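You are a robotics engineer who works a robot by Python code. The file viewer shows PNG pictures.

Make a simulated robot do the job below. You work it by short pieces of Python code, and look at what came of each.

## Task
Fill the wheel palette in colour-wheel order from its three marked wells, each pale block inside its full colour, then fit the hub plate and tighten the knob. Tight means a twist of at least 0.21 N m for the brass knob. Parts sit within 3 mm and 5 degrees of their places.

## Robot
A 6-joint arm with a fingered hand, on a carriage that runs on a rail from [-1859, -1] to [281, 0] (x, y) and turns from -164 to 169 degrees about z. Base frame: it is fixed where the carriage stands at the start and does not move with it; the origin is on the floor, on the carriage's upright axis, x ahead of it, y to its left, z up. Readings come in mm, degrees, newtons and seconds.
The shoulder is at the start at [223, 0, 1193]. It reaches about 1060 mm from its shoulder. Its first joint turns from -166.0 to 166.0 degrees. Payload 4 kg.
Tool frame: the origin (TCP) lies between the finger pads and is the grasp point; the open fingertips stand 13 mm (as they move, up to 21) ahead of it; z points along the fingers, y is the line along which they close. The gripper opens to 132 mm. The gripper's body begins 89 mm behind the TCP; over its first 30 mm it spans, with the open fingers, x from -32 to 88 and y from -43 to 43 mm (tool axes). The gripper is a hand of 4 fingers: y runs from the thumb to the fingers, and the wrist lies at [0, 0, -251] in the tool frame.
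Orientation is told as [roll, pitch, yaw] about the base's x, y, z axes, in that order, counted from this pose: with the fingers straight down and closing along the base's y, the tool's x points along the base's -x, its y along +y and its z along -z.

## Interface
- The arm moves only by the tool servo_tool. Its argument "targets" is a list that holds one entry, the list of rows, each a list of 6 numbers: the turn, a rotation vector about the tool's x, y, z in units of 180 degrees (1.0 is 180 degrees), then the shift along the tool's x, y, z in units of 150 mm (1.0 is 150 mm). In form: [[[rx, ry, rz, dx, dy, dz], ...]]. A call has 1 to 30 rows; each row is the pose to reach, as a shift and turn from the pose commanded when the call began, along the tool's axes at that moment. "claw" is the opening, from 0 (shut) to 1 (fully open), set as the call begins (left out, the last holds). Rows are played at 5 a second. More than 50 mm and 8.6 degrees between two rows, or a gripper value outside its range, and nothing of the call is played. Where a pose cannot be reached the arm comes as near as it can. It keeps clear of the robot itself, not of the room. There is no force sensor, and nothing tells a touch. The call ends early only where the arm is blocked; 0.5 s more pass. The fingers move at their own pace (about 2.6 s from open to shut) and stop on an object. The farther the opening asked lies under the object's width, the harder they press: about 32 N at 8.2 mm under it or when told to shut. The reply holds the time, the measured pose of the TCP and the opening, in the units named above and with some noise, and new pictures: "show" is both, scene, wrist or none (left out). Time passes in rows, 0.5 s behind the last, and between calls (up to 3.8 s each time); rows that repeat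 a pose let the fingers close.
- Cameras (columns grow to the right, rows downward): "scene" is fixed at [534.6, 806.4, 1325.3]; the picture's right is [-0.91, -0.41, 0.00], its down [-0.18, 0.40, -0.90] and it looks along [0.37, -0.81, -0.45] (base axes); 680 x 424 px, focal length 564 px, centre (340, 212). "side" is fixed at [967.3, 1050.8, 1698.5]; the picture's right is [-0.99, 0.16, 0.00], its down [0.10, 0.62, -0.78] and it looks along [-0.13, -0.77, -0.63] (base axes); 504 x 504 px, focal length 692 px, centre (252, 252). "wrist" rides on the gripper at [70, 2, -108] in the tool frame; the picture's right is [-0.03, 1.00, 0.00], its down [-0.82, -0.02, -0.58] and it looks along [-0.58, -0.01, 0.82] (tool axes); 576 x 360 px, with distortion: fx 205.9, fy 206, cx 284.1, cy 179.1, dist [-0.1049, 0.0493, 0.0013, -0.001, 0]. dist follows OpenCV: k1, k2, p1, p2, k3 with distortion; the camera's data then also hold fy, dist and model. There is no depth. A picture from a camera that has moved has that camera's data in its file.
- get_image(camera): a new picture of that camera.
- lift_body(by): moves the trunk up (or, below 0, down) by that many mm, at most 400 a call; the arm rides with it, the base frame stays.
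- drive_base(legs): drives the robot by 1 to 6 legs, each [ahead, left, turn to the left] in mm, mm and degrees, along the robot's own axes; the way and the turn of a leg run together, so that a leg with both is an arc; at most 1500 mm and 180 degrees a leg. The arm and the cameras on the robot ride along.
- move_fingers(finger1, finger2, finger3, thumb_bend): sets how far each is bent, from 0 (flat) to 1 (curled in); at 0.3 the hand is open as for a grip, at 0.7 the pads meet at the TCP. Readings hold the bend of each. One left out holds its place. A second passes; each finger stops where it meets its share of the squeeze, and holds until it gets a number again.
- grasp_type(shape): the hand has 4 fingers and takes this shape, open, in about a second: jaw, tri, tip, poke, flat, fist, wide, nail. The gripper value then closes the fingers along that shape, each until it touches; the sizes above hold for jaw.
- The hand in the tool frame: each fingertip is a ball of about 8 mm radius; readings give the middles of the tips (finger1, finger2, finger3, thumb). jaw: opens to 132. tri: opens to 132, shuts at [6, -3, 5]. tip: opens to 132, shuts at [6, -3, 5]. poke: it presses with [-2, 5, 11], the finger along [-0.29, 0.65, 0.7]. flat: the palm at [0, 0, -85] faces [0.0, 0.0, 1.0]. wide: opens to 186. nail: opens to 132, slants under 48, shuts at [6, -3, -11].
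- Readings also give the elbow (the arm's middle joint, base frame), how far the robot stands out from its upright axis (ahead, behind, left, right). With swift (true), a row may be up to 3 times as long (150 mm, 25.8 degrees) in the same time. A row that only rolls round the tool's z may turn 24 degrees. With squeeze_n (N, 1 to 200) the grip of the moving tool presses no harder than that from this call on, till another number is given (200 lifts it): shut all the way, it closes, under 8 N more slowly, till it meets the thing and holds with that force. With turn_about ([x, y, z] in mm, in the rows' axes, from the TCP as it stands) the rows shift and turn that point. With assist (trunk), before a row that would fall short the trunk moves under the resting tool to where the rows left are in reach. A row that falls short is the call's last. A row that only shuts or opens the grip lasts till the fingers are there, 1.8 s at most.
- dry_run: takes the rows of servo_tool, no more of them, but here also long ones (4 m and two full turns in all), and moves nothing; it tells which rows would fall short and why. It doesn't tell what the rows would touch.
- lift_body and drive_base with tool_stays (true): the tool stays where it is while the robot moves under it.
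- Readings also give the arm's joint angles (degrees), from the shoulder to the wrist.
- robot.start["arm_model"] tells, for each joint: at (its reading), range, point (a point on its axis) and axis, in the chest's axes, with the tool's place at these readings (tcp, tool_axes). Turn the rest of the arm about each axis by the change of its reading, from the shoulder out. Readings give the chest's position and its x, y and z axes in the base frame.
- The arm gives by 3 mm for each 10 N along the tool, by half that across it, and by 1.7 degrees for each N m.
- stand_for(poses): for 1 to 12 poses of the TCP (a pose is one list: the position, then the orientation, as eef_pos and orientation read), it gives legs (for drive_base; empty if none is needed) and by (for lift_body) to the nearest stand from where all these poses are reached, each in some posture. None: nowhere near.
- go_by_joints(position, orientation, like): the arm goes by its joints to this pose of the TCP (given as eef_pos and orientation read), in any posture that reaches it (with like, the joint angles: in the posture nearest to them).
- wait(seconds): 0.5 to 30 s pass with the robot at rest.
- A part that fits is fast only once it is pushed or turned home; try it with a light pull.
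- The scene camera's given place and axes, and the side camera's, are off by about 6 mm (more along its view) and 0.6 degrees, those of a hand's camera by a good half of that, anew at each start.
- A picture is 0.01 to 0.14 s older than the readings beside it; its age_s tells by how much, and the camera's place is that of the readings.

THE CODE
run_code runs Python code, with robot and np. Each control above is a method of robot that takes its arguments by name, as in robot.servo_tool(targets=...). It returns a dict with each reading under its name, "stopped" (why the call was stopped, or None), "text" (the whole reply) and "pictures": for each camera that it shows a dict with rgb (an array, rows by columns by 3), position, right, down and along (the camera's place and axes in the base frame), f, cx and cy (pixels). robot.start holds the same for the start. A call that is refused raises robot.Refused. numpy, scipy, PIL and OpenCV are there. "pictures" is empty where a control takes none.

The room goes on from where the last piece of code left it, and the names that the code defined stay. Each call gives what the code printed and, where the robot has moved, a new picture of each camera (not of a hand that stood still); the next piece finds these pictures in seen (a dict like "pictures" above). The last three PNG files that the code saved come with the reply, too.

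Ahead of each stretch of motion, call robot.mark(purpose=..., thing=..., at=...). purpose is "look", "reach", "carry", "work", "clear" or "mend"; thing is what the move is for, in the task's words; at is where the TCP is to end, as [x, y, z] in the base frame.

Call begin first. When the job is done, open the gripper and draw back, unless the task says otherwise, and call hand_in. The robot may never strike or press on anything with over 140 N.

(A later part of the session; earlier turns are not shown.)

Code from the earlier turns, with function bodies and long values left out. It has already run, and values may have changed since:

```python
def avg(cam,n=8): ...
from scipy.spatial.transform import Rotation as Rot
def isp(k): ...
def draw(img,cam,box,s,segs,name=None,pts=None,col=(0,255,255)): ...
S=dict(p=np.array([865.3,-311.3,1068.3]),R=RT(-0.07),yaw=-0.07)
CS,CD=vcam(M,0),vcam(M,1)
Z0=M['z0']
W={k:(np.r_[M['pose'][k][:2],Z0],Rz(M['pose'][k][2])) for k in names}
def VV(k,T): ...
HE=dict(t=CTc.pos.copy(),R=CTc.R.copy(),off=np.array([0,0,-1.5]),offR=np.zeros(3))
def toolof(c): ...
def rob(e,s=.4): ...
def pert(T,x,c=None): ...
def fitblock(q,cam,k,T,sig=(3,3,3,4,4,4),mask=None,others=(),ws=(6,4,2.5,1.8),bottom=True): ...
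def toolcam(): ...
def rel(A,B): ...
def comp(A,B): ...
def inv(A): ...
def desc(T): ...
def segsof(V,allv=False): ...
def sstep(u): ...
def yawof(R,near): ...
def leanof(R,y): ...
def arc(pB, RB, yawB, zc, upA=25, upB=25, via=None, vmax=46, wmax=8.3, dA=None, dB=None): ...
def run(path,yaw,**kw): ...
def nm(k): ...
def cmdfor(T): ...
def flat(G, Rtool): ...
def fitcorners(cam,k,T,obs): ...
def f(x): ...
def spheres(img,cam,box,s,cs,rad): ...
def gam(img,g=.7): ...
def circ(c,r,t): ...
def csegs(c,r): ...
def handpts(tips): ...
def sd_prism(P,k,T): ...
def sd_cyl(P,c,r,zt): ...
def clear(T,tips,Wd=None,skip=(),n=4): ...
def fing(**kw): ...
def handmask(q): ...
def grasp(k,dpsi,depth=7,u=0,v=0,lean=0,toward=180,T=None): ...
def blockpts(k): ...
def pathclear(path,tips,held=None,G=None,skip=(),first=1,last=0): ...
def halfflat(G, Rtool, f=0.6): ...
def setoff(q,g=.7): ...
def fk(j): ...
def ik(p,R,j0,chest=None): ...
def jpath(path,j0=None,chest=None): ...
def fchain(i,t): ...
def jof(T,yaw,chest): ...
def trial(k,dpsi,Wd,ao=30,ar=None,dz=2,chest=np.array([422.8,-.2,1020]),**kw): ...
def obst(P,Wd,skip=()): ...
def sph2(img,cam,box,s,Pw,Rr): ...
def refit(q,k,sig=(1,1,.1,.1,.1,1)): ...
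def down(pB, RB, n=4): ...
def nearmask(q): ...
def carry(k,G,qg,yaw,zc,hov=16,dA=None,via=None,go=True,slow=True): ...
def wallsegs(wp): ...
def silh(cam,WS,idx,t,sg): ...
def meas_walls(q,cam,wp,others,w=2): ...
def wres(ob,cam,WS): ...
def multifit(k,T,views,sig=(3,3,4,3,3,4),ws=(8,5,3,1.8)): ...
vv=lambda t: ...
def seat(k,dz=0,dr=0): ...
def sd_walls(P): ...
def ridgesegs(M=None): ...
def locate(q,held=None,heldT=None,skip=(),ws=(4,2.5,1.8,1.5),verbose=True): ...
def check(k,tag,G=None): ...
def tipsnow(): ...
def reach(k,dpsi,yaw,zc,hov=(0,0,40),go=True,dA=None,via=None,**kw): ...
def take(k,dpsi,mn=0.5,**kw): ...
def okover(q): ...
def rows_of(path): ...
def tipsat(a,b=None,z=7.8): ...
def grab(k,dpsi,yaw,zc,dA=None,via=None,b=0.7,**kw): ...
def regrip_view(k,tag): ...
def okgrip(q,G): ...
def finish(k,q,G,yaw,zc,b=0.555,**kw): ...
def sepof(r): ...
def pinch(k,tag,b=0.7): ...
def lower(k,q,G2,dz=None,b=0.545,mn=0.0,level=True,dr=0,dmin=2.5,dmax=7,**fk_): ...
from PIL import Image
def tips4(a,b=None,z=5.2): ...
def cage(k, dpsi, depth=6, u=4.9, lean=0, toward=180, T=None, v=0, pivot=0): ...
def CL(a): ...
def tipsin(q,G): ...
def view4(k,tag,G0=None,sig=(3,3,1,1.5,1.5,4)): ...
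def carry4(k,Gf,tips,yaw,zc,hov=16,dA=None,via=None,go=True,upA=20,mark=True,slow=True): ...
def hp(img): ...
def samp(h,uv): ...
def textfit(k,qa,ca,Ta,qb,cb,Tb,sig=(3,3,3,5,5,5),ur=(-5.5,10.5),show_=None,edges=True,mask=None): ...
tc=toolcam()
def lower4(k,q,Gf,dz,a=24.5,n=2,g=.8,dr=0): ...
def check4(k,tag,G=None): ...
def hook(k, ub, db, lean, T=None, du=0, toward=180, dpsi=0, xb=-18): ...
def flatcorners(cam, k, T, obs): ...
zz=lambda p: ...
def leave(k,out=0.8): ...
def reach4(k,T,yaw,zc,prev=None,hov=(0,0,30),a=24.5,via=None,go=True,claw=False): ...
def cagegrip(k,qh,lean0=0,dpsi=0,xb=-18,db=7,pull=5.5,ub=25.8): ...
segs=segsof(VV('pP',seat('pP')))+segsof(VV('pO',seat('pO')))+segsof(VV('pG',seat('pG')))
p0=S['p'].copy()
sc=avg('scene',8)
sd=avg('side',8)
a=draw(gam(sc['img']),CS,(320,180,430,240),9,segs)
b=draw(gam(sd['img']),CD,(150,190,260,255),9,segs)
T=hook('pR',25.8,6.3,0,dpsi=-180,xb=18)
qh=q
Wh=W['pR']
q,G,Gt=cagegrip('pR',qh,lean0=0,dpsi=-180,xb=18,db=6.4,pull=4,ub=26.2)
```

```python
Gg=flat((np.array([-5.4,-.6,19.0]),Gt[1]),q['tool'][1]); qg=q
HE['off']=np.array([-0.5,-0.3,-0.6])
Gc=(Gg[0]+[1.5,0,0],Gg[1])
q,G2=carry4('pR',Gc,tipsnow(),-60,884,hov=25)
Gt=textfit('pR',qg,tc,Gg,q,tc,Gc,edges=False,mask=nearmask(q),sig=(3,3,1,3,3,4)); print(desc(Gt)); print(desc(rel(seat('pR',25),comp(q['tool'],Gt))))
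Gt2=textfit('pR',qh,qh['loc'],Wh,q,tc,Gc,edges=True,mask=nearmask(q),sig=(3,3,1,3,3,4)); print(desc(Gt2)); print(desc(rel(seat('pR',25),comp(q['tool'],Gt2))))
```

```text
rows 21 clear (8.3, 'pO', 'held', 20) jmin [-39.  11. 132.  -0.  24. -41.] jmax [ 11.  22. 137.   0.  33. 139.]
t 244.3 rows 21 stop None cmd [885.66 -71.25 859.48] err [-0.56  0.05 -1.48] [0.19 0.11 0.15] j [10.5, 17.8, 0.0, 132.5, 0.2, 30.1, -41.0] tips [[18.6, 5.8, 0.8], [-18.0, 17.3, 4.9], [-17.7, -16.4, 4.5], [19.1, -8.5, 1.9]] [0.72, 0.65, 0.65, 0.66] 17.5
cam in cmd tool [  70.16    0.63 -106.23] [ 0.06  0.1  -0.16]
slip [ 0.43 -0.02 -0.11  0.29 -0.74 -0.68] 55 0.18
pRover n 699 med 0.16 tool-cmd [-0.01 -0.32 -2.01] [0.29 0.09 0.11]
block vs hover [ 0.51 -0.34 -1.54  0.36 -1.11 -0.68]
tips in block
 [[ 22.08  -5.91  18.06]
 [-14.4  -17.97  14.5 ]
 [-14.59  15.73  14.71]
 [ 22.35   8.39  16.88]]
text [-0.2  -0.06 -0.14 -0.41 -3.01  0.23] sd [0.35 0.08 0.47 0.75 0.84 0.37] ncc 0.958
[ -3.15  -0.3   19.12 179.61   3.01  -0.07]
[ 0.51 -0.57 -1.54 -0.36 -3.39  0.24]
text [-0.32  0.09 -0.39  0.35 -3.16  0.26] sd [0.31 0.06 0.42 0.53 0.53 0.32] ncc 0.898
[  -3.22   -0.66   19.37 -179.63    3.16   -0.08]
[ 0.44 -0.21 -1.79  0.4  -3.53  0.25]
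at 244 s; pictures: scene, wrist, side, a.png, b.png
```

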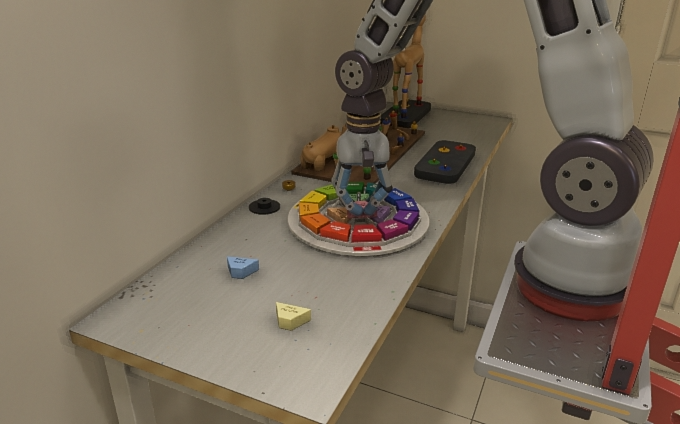

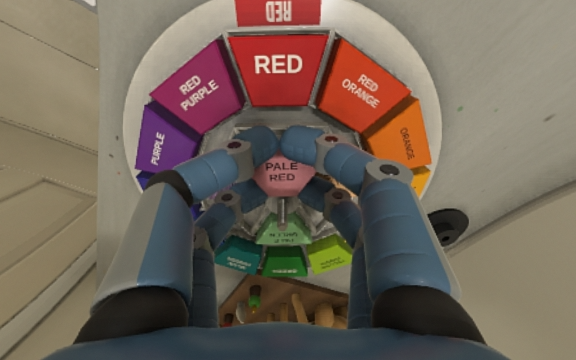

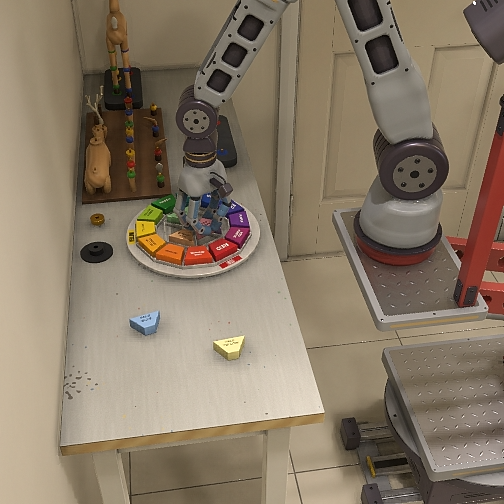

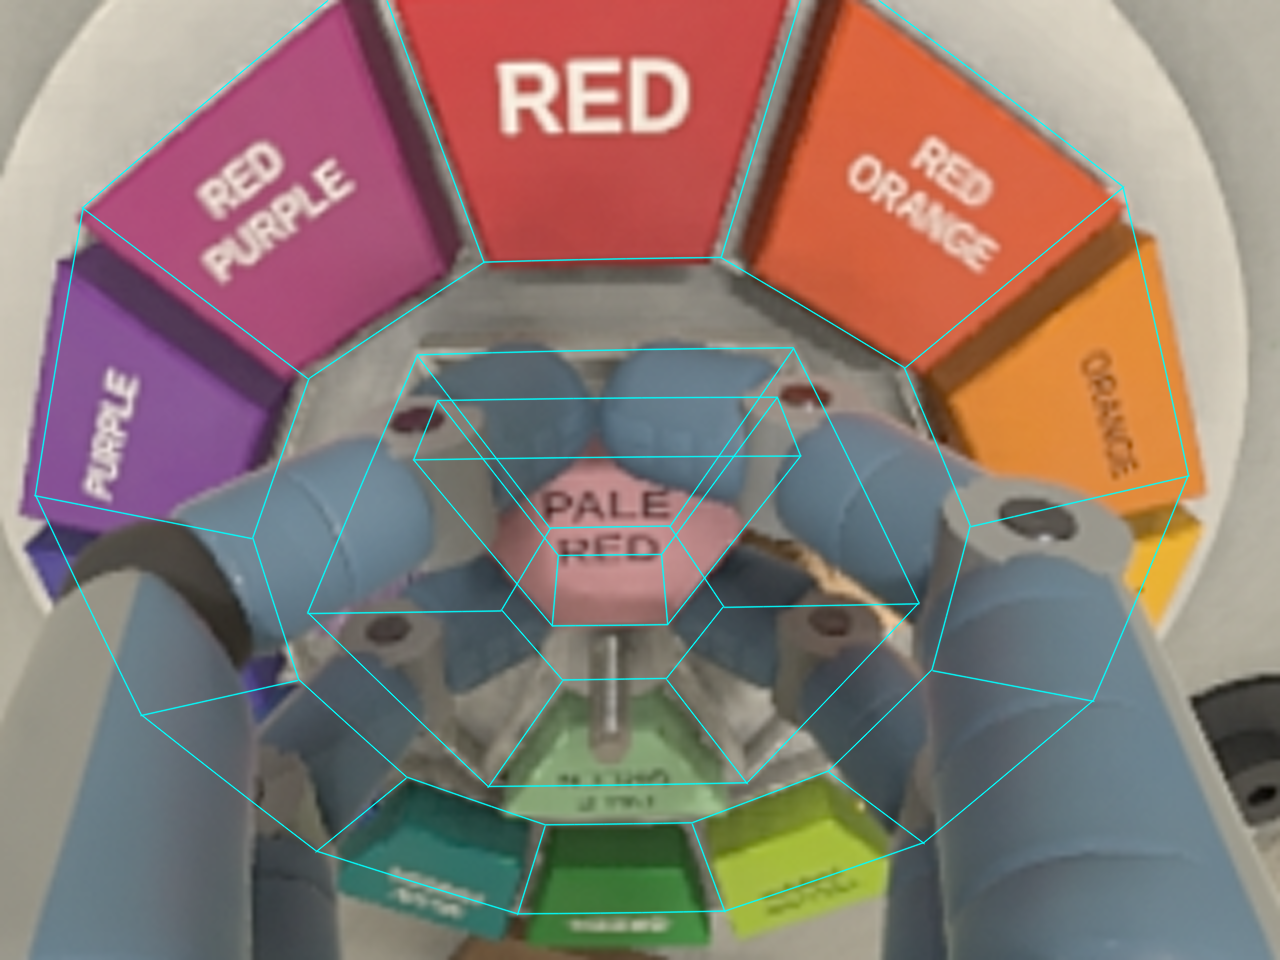

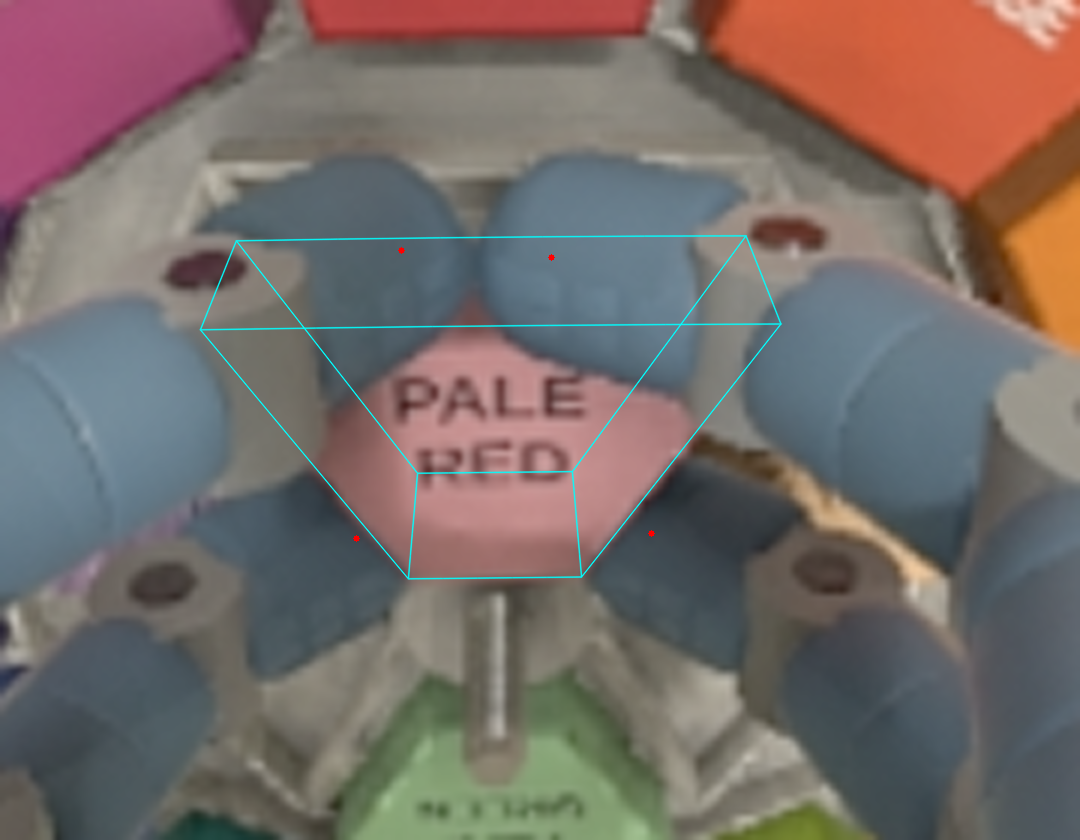

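```python
Gf=flat((np.array([-3.6,-.45,19.2]),Gg[1]),q['tool'][1]); print(desc(Gf)); qo=q
for dz in np.arange(12,16,.25):
    Tp=comp(seat('pR',dz),inv(Gf)); c1=clear(Tp,tips4(23.5),skip=['pR'],n=1)[0]; c2=clear(Tp,tipsnow(),skip=['pR'],n=1)[0]
    if min(c1[0],c2[0])>=0: break
print(dz,c1,c2)
x=lower4('pR',q,Gf,dz,a=23.5,g=.7,n=1,dr=.3)
sc=avg('scene',8); sd=avg('side',8); segs=sum([segsof(VV(k,seat(k))) for k in('pO','pG','pP','pR')],[])
a=draw(gam(sc['img']),CS,(320,180,430,240),9,segs); b=draw(gam(sd['img']),CD,(150,190,260,255),9,segs); Image.fromarray(np.vstack([a,b])).save('b.png')
```

```text
[ -3.7   -0.43  19.2  179.97  -0.37   0.17]
14.0 (-0.0, 'pO', 'f2d') (0.3, 'pO', 'f2d')
at release [(0.3, 'pO', 'f2d'), (1.1, 'pP', 'f3d'), (10.1, 'boss', 'f3d'), (10.3, 'R', 'thd')] open [(-0.0, 'pO', 'f2d'), (0.0, 'pP', 'f3d'), (6.5, 'RO', 'f1d'), (7.8, 'RP', 'thd')]
t 245.6 rows 4 stop None cmd [885.25 -71.18 849.69] err [-0.15  0.78 -1.59] [-0.1  -0.13  0.05] j [10.5, 18.9, 0.0, 132.9, 0.2, 28.6, -40.9] tips [[18.6, 5.8, 0.8], [-18.0, 17.3, 4.9], [-17.7, -16.4, 4.5], [19.1, -8.5, 1.9]] [0.72, 0.65, 0.65, 0.66] 17.5
t 246.7 rows 1 stop None cmd [885.25 -71.18 849.69] err [-0.25  0.78 -1.39] [-0.1  -0.13  0.05] j [10.4, 18.9, 0.0, 132.9, 0.2, 28.6, -40.9] tips [[18.4, 23.9, 5.0], [-17.9, 24.3, 5.4], [-18.5, -24.6, 4.7], [17.9, -24.3, 4.9]] [0.6, 0.6, 0.61, 0.61] 31.7
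cam in cmd tool [  70.96    0.58 -106.96] [ 0.12 -0.21 -0.1 ]
pRfree n 690 med 0.18 tool-cmd [ 0.14 -0.18 -1.12] [ 0.08 -0.1   0.03]
pR off seat [ 0.15  0.08 -0.22 -0.16 -0.33 -0.43] n 89 med 0.08
at 247 s; pictures: scene, wrist, side, a.png, b.png
```

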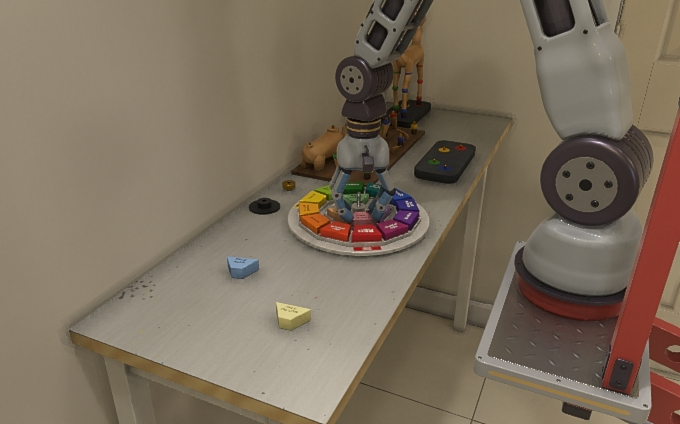

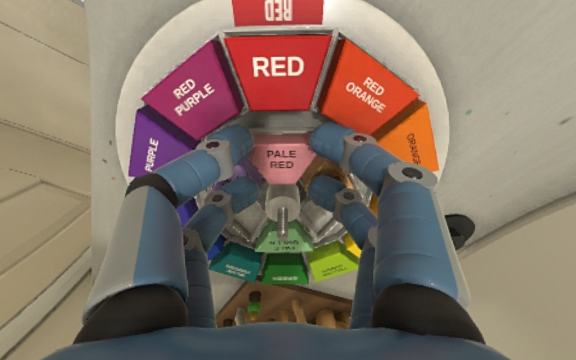

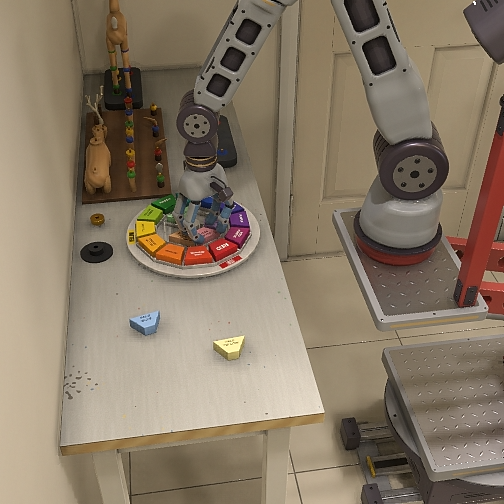

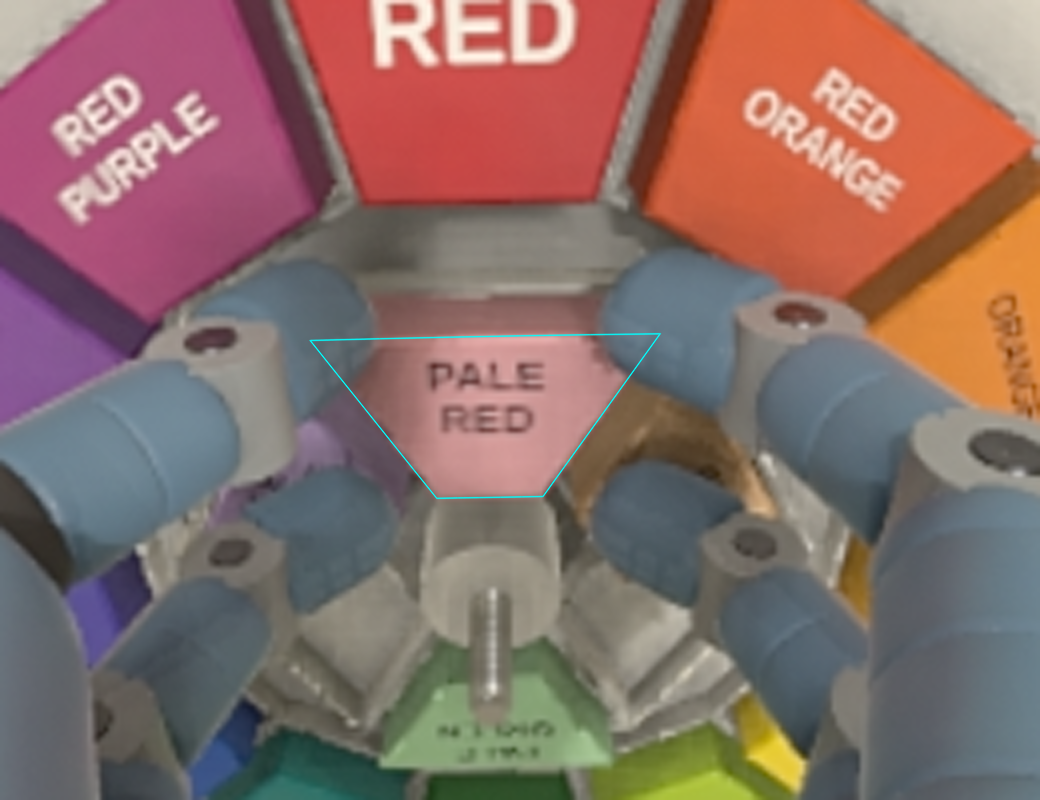

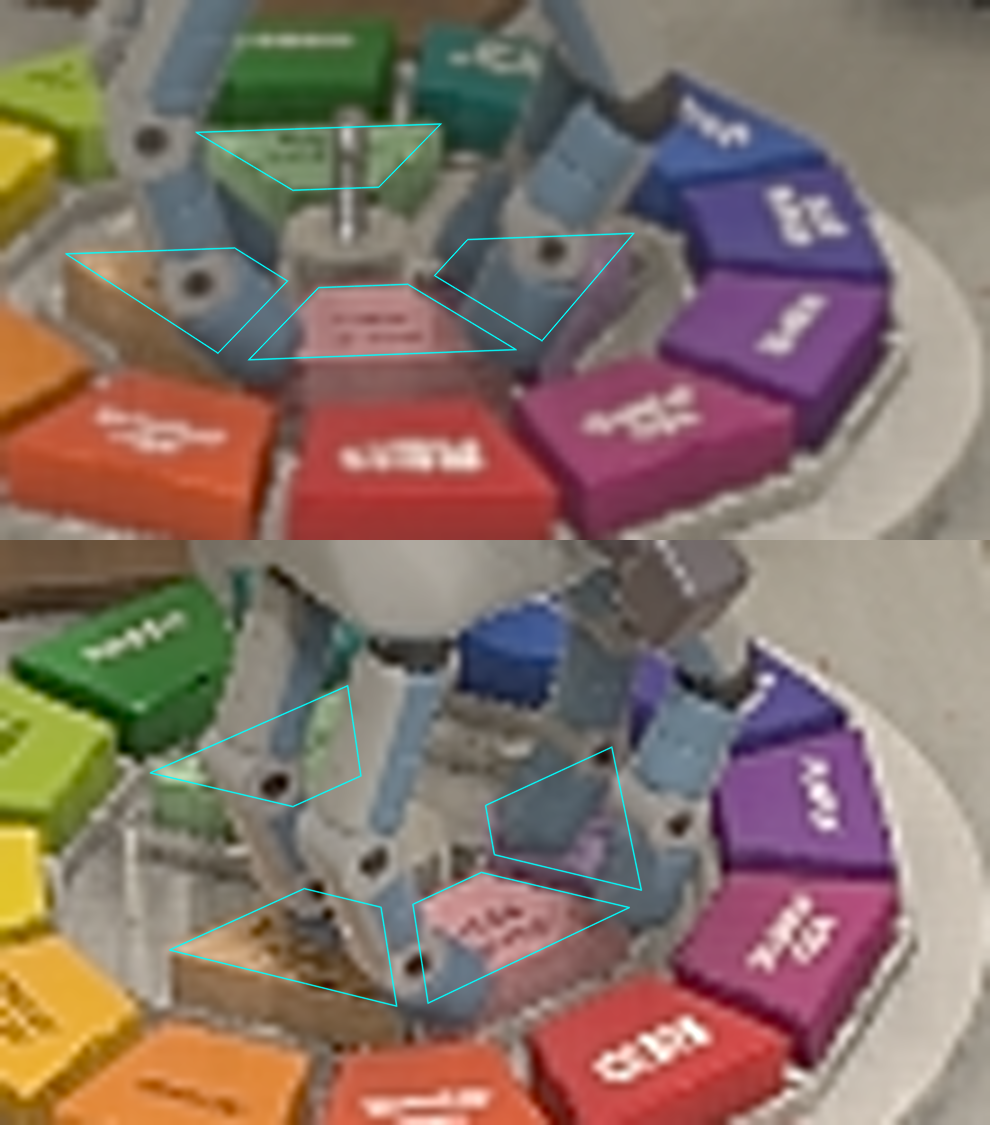

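```python
HE['off']=np.array([-0.3,0.9,-0.2])
T=hook('pB',26.2,6.4,0)
q=reach4('pB',T,-75,880,hov=(0,0,28),a=24)
```

```text
rows 11 clear (15.7, 'pB', 'f1d', 10) at grip [(0.7, 'pB', 'f3d'), (6.1, 'table', 'f1d'), (80.6, 'wall', 'f2p'), (90.4, 'pal', 'f3m')] jmin [-15.  16. 108.   0.  31. -41.] jmax [ 11.  32. 132.   0.  42.   1.]
t 249.4 rows 11 stop None cmd [1015.19  141.58  850.08] err [-2.09  0.02  0.32] [-0.    0.26  0.02] j [-15.6, 31.8, 0.0, 108.1, 0.2, 40.5, 0.6] tips [[18.4, 23.9, 5.0], [-17.5, 22.9, 5.1], [-18.5, -24.6, 4.7], [17.9, -24.3, 4.9]] [0.6, 0.61, 0.61, 0.61] 31.4
cam in cmd tool [  69.71   -0.42 -108.77] [ 0.25  0.1  -0.1 ]
pBhover n 229 med 0.18 tool-cmd [-0.44 -0.19  0.31] [0.08 0.11 0.01]
refit [-0.08  0.   -0.01  0.    0.01 -0.66] 77 [1012.78  150.49  802.88    0.      0.    -75.88]
at 249 s; pictures: scene, wrist, side, a.png
```

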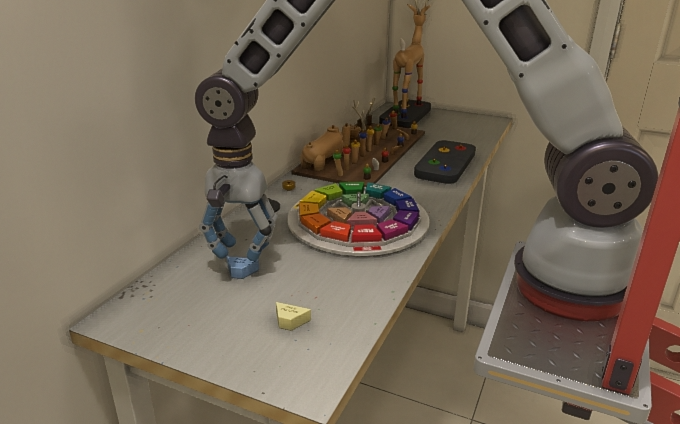

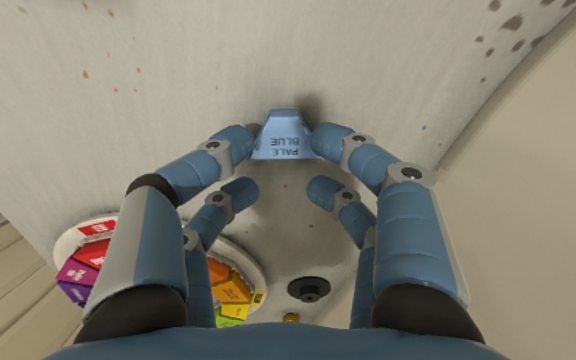

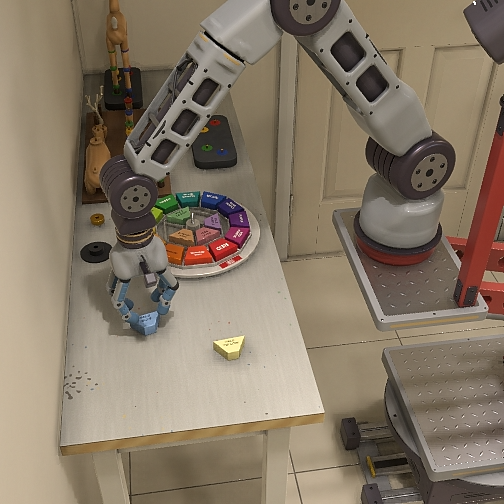

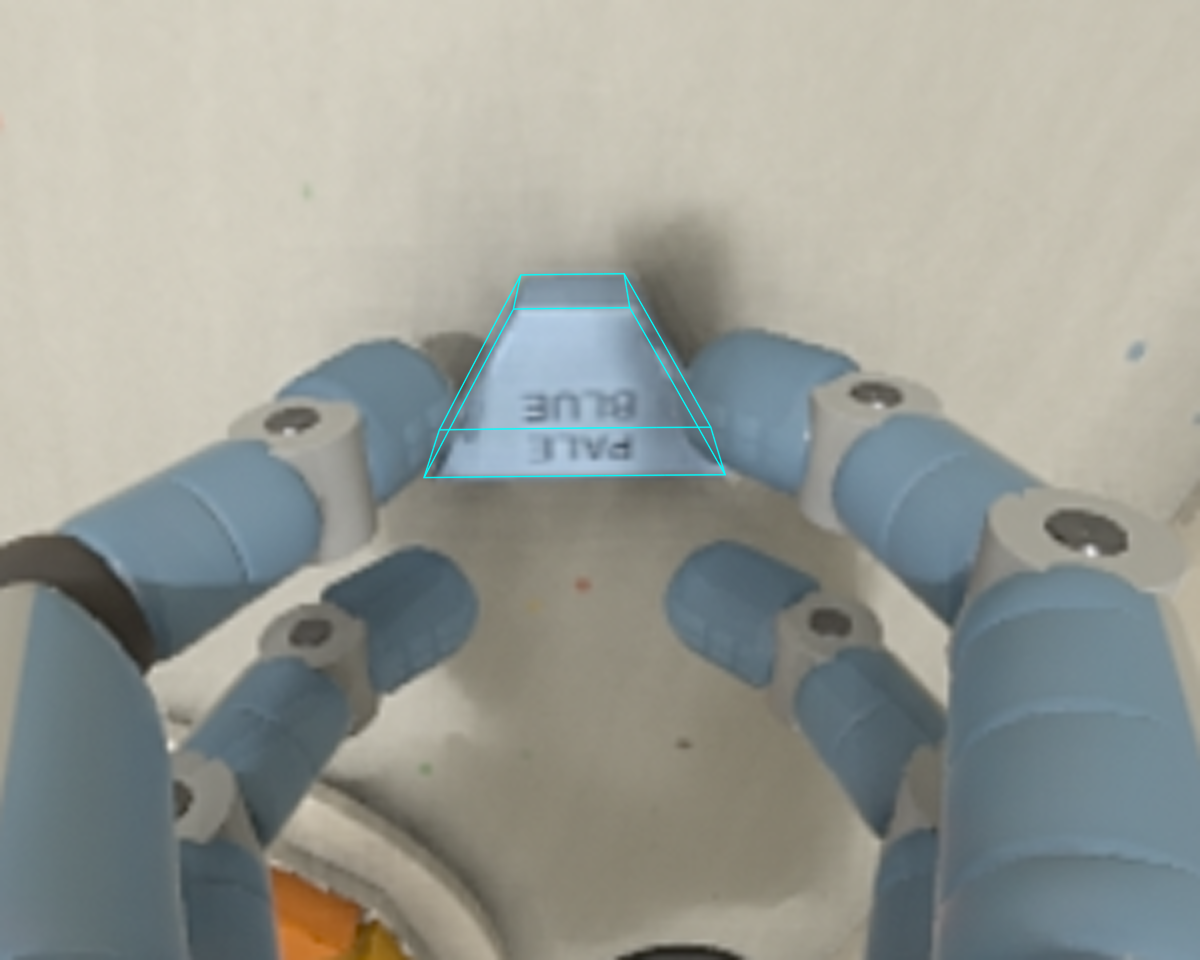

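```python
qh=q; setoff(q,.5); print(HE['off']); Wh=W['pB']
q,G,Gt=cagegrip('pB',qh,lean0=0,db=6.6,pull=4,ub=26.0)
```

```text
[-0.37  0.36  0.05]
[(-0.0, 'pB', 'f2d'), (6.0, 'table', 'f2d'), (81.5, 'wall', 'f2p')] [(6.0, 'table', 'f2d'), (82.5, 'wall', 'f2p'), (89.8, 'pY', 'thm')]
t 251.1 rows 7 stop None cmd [1014.12  146.25  821.63] err [-1.82  1.05 -0.63] [-0.07  0.14  0.18] j [-16.2, 34.6, 0.0, 108.7, 0.2, 37.0, 1.7] tips [[18.4, 23.9, 5.0], [-17.5, 22.9, 5.1], [-18.5, -24.6, 4.7], [17.9, -24.3, 4.9]] [0.6, 0.61, 0.61, 0.61] 31.4
t 252.9 rows 2 stop None cmd [1014.12  146.25  821.63] err [-1.72  1.05 -0.73] [-0.07  0.14  0.18] j [-16.2, 34.7, 0.0, 108.7, 0.2, 37.0, 1.7] tips [[18.2, 18.9, 5.2], [-17.4, 10.3, 2.9], [-18.4, -9.9, 2.7], [18.0, -17.4, 5.7]] [0.64, 0.69, 0.7, 0.64] 18.0
cam in cmd tool [  70.38   -0.57 -108.73] [ 0.25  0.04 -0.29]
pBgrip n 109 med 0.25 tool-cmd [-0.25  0.65 -0.22] [ 0.05 -0.07  0.1 ]
edges [-0.21 -0.    0.07  0.14  0.01 -0.71] 88 0.09 [   4.81    0.04   18.73 -179.86   -0.01 -179.29]
text [-0.12 -0.63  0.66  0.85 -1.29  0.1 ] sd [0.23 0.04 0.34 0.79 0.58 0.4 ] ncc 0.851
[   4.35   -0.39   18.14 -179.15    1.29  179.91]
[[-13.52  19.5   12.96]
 [ 22.11  10.87  14.58]
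 [ 23.08  -9.32  15.06]
 [-13.39 -16.8   12.99]]
at 253 s; pictures: scene, wrist, side, b.png
```

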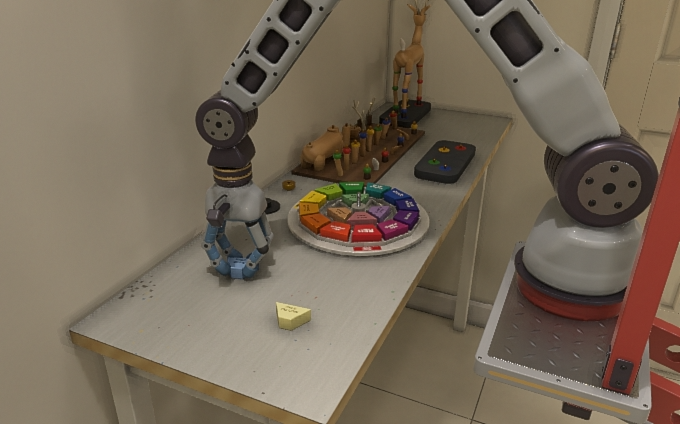

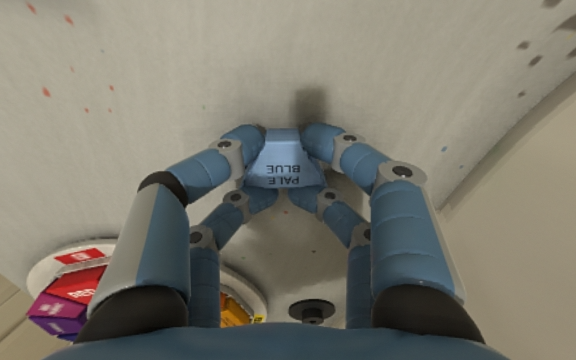

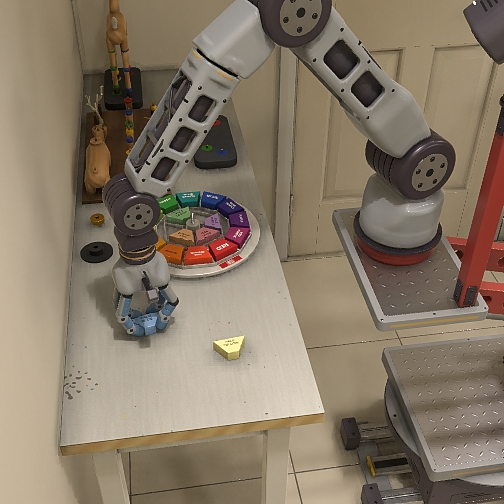

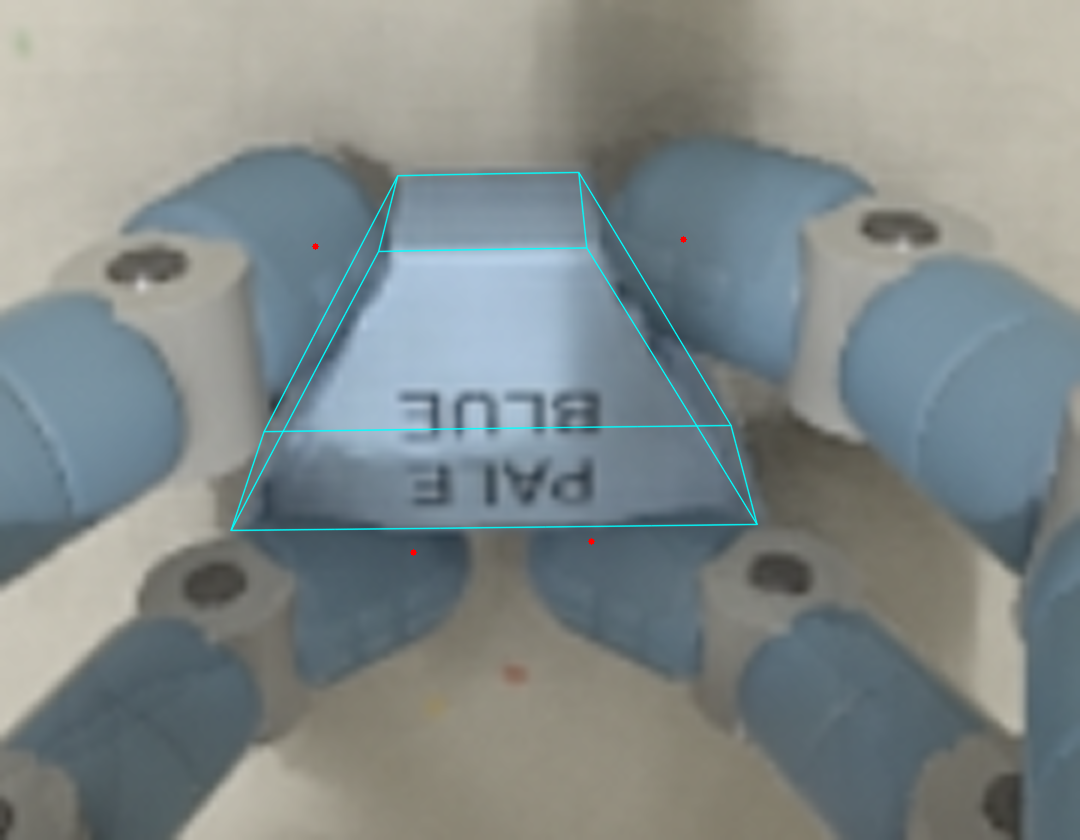

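```python
Gg=flat((np.array([4.4,.7,18.6]),Rot.from_euler('xyz',[180,0,-179.7],degrees=True).as_matrix()),q['tool'][1]); qg=q
HE['off']=np.array([-0.3,0.0,-0.9])
path=carry4('pB',Gg,tipsnow(),-120,906,hov=25,go=False)
q,G2=carry4('pB',Gg,tipsnow(),-120,906,hov=25)
Gt=textfit('pB',qg,tc,Gg,q,tc,Gg,edges=False,mask=nearmask(q),sig=(3,3,1,3,3,4)); print(desc(Gt)); print(desc(rel(seat('pB',25),comp(q['tool'],Gt))))
```

```text
rows 15 clear (8.3, 'pG', 'held', 14) jmin [-16.  15. 108.   0.  32.   2.] jmax [ 21.  34. 129.   0.  45.   9.]
rows 15 clear (8.3, 'pG', 'held', 14) jmin [-16.  15. 108.   0.  32.   2.] jmax [ 21.  34. 129.   0.  45.   9.]
t 256.4 rows 15 stop None cmd [ 884.28 -147.66  859.38] err [-1.68 -0.74 -0.08] [ 0.18 -0.1   0.22] j [21.3, 19.2, 0.0, 129.5, 0.3, 31.5, 7.8] tips [[18.2, 18.9, 5.2], [-17.4, 7.7, 2.3], [-18.4, -8.3, 2.1], [18.0, -17.4, 5.7]] [0.65, 0.71, 0.71, 0.64] 18.1
cam in cmd tool [  67.46   -0.3  -109.03] [-0.01  0.13 -0.14]
slip [ 0.7  -0.03 -0.38 -0.4   0.24  0.78] 86 0.37
pBover n 706 med 0.22 tool-cmd [-1.15 -0.73 -0.15] [0.09 0.02 0.3 ]
block vs hover [ 1.69 -0.6   0.37 -0.6   0.23  0.98]
tips in block
 [[-14.34  18.37  13.85]
 [ 21.16   6.85  16.79]
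 [ 22.02  -9.15  16.9 ]
 [-14.44 -17.93  13.13]]
text [ 1.65 -0.23 -0.95  0.64 -2.43  0.39] sd [0.31 0.05 0.44 0.84 0.96 0.42] ncc 0.921
[   2.05    0.66   19.53 -179.3     2.5   179.93]
[ 3.39 -0.49 -0.19  0.44 -2.44  0.58]
at 256 s; pictures: scene, wrist, side, a.png, b.png
```

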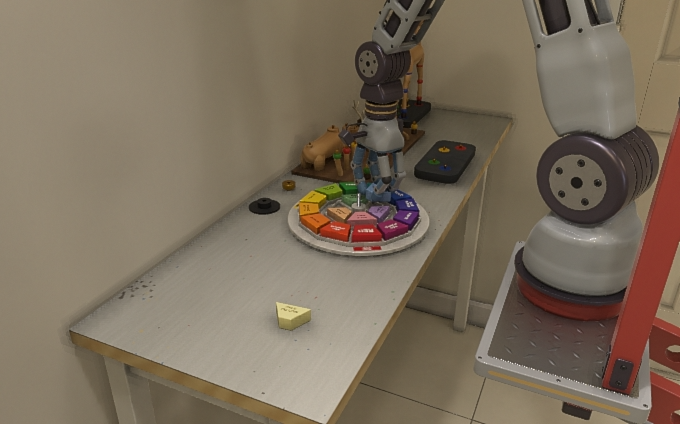

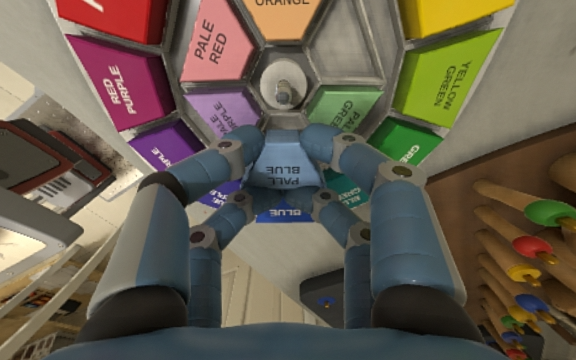

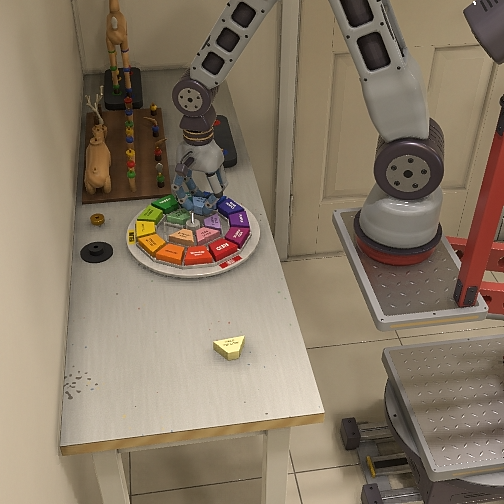

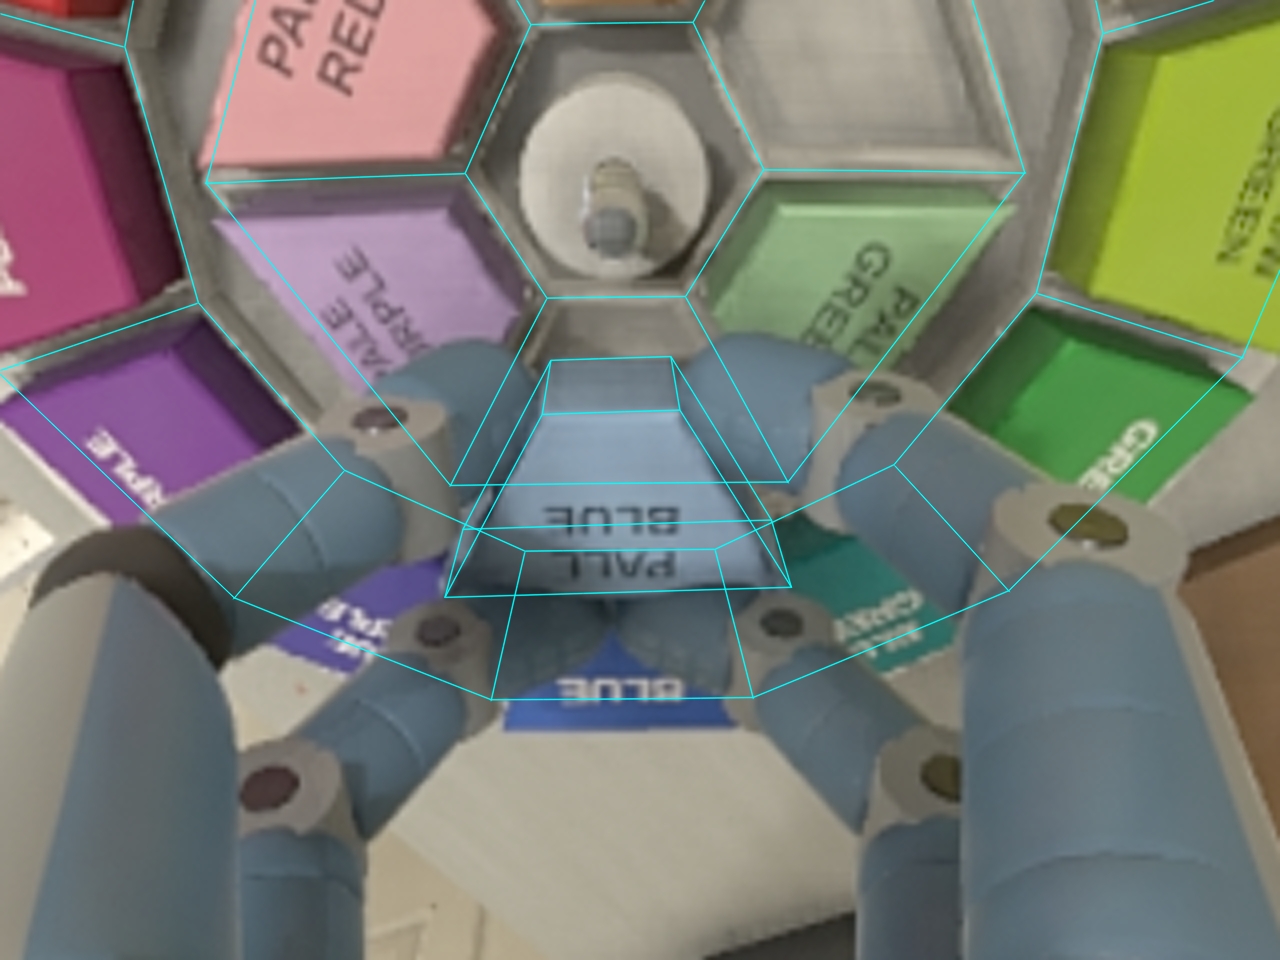

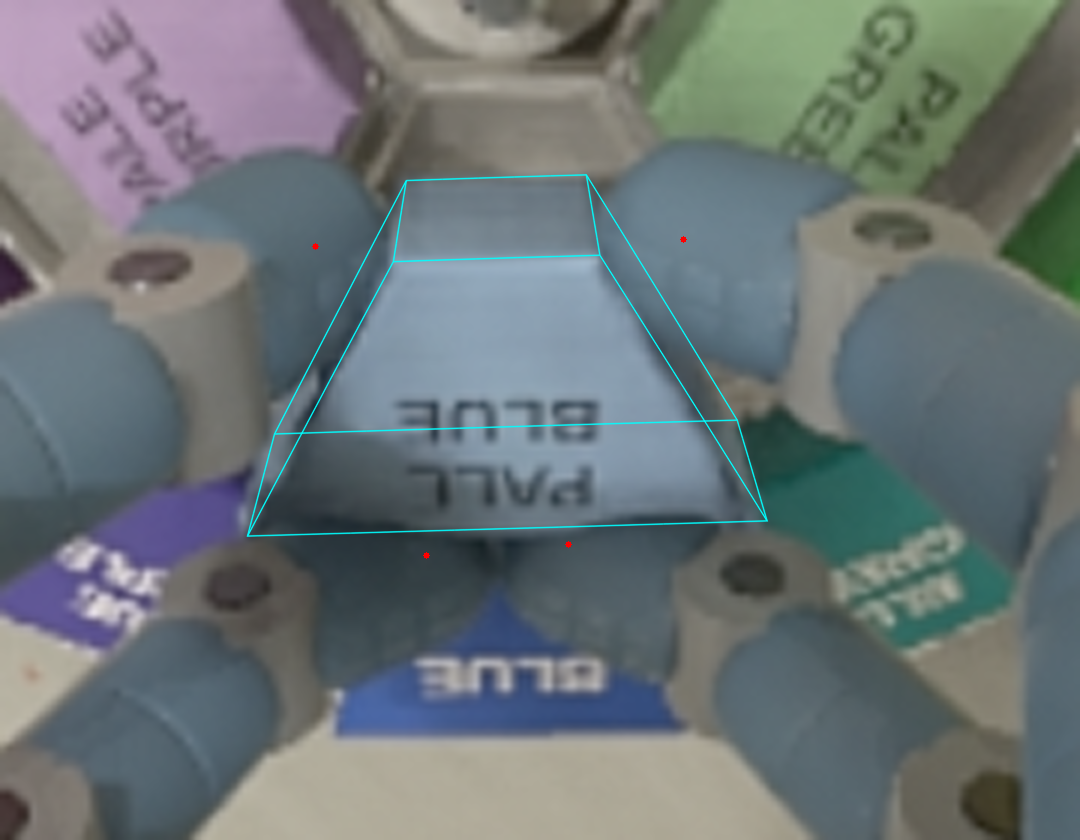

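```python
def dropin(k,q,Gf,dr=.2):
    for dz in np.arange(12,16,.25):
        Tp=comp(seat(k,dz),inv(Gf)); c1=clear(Tp,tips4(23.5),skip=[k],n=1)[0]; c2=clear(Tp,tipsnow(),skip=[k],n=1)[0]
        if min(c1[0],c2[0])>=-.3: break
    print(dz,c1,c2)
    x=lower4(k,q,Gf,dz,a=23.5,g=.7,n=1,dr=dr)
    sc=avg('scene',8); sd=avg('side',8); segs=sum([segsof(VV(j,seat(j))) for j in W if isp(j) and W[j][0][2]>Z0+6],[])
    a=draw(gam(sc['img']),CS,(310,175,420,235),9,segs); b=draw(gam(sd['img']),CD,(140,190,250,255),9,segs); Image.fromarray(np.vstack([a,b])).save('b.png')
    return x
Gf=flat((np.array([3.4,.55,18.8]),Gg[1]),q['tool'][1]); print(desc(Gf))
x=dropin('pB',q,Gf)
```

```text
[   3.4     0.61   18.8  -179.74    0.06 -179.7 ]
14.5 (0.1, 'pG', 'f1d') (-0.2, 'pP', 'thd')
at release [(-0.2, 'pP', 'thd'), (0.1, 'pG', 'f1d'), (10.5, 'boss', 'f1d'), (11.6, 'B', 'f3d')] open [(0.1, 'pG', 'f1d'), (0.3, 'pP', 'thd'), (6.9, 'BG', 'f2d'), (7.1, 'BP', 'f3d')]
t 257.5 rows 4 stop None cmd [ 885.42 -146.55  848.55] err [-2.02  0.35 -1.35] [ 0.09 -0.27  0.22] j [21.0, 20.7, 0.0, 129.8, 0.3, 29.7, 8.1] tips [[18.2, 18.9, 5.2], [-17.4, 7.7, 2.3], [-17.6, -8.5, 2.4], [18.6, -16.7, 5.1]] [0.65, 0.71, 0.71, 0.64] 17.6
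t 259.1 rows 1 stop None cmd [ 885.42 -146.55  848.55] err [-1.42  0.25 -0.75] [ 0.13 -0.41  0.22] j [21.0, 20.6, 0.0, 129.8, 0.4, 29.7, 8.0] tips [[18.2, 28.3, 5.8], [-18.0, 23.6, 4.2], [-18.1, -23.9, 5.2], [19.4, -22.4, 5.4]] [0.58, 0.61, 0.6, 0.6] 32.7
cam in cmd tool [  69.89   -0.61 -108.17] [-0.35  0.19 -0.31]
pBfree n 716 med 0.2 tool-cmd [-0.92 -0.13 -0.19] [ 0.12 -0.1   0.32]
pB off seat [ 0.01  0.   -0.01  0.    0.03 -0.27] n 69 med 0.05
at 259 s; pictures: scene, wrist, side, a.png, b.png
```

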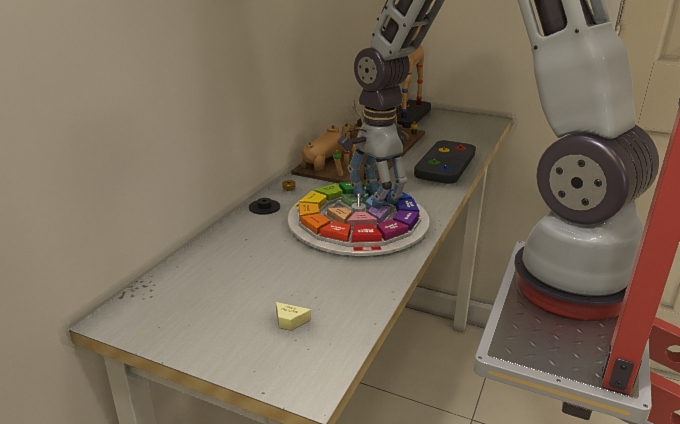

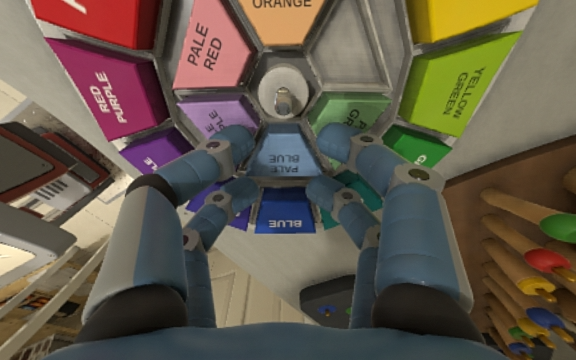

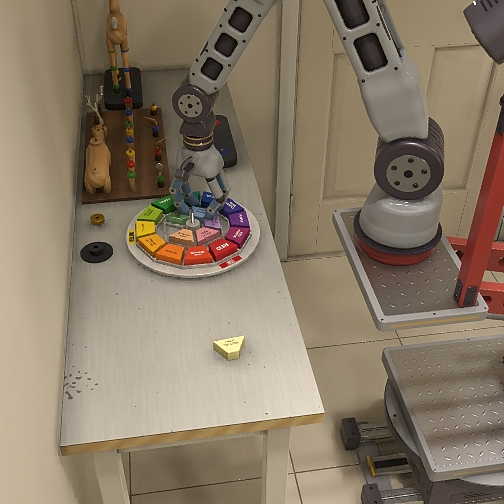

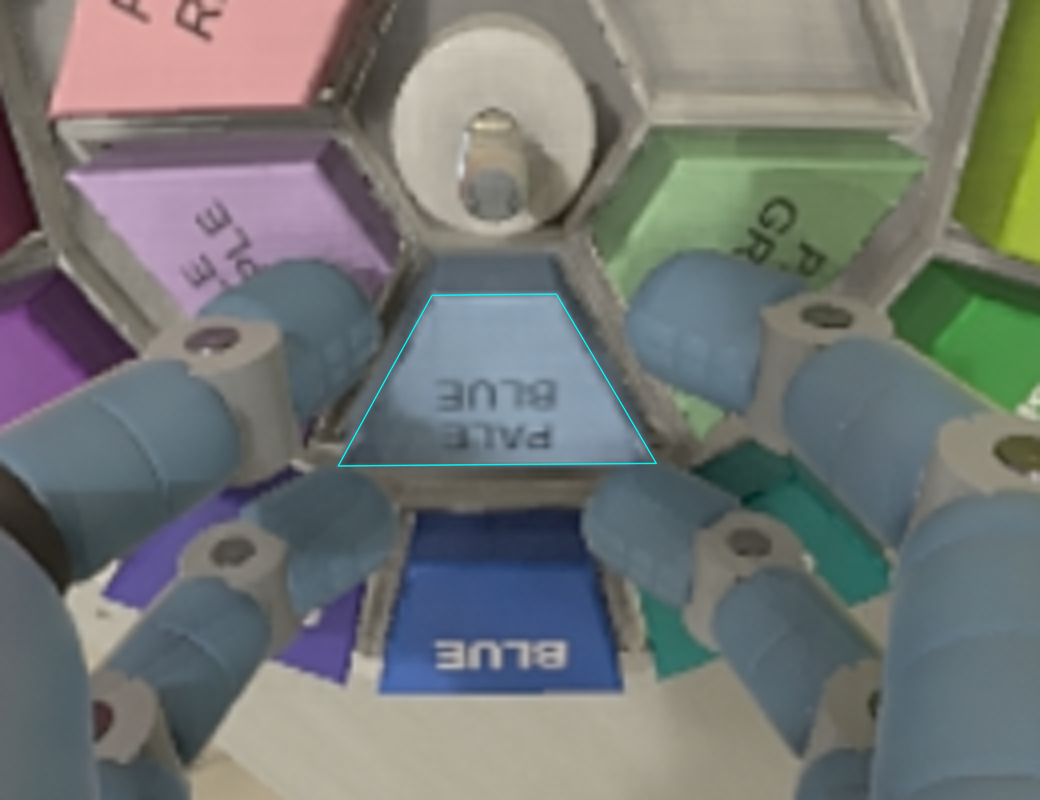

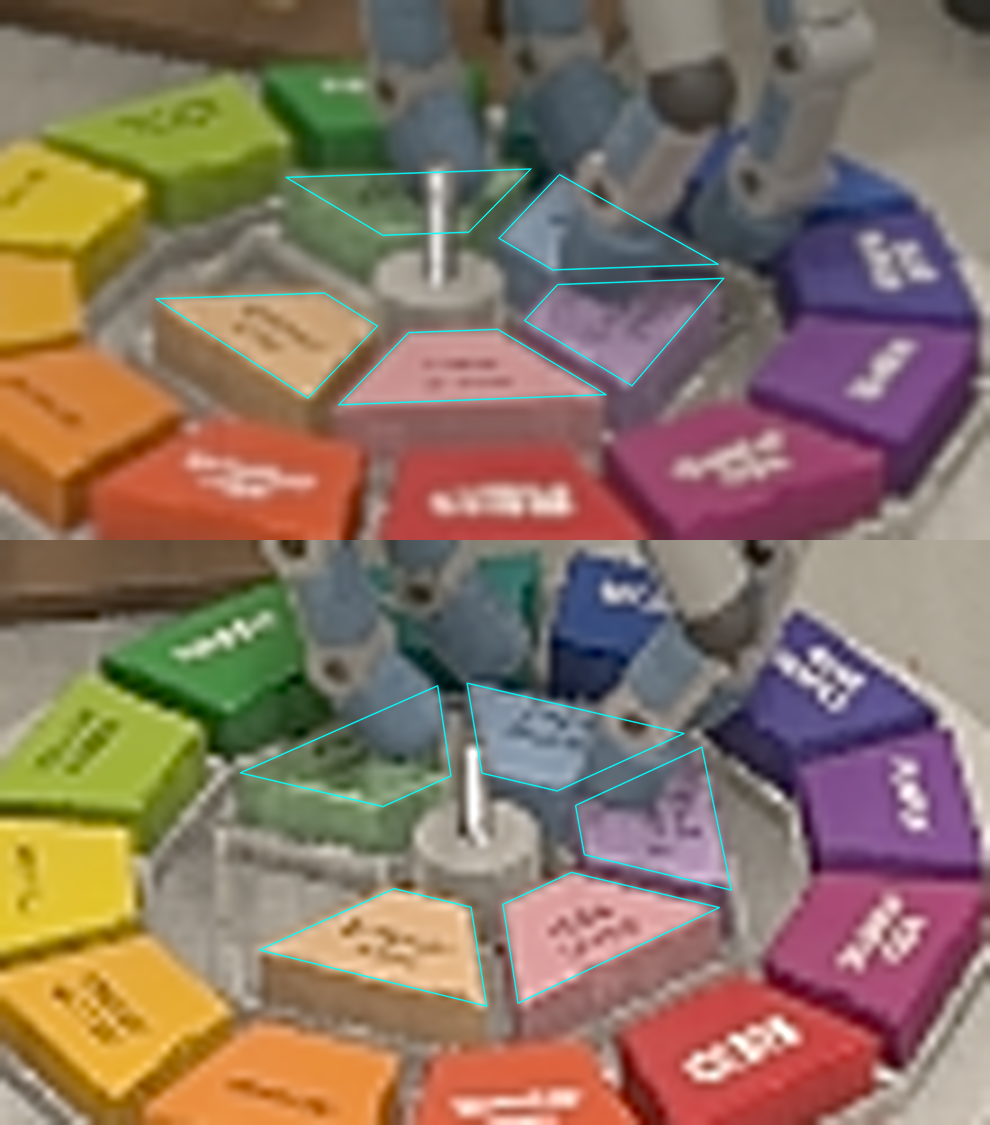

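```python
HE['off']=np.array([-0.4,1.0,-0.1])
T=hook('pY',26.0,6.6,0)
q=reach4('pY',T,-84,892,hov=(0,0,28),a=24)
```

```text
rows 14 clear (14.2, 'stud', 'f2d', 3) at grip [(0.5, 'pY', 'f3d'), (5.9, 'table', 'f1d'), (170.5, 'pal', 'f3d'), (185.8, 'ribs', 'f3d')] jmin [-31.  12. 125.   0.  32.   8.] jmax [ 21.  23. 133.   0.  37.  25.]
t 262.2 rows 14 stop None cmd [873.9  224.06 849.78] err [-1.    1.84  0.02] [ 0.08  0.06 -0.05] j [-31.5, 22.7, 0.0, 125.4, 0.2, 32.0, 25.1] tips [[17.7, 24.3, 4.7], [-18.0, 23.6, 4.2], [-18.1, -23.9, 5.2], [19.4, -22.4, 5.4]] [0.6, 0.61, 0.6, 0.6] 31.8
cam in cmd tool [  70.9     0.51 -107.5 ] [-0.03 -0.03 -0.03]
pYhover n 218 med 0.24 tool-cmd [-0.05  1.41 -0.04] [ 0.09 -0.22  0.08]
refit [ 0.01  0.   -0.01  0.    0.01 -0.02] 78 [872.63 233.   802.88   0.     0.   -83.77]
at 262 s; pictures: scene, wrist, side, a.png
```

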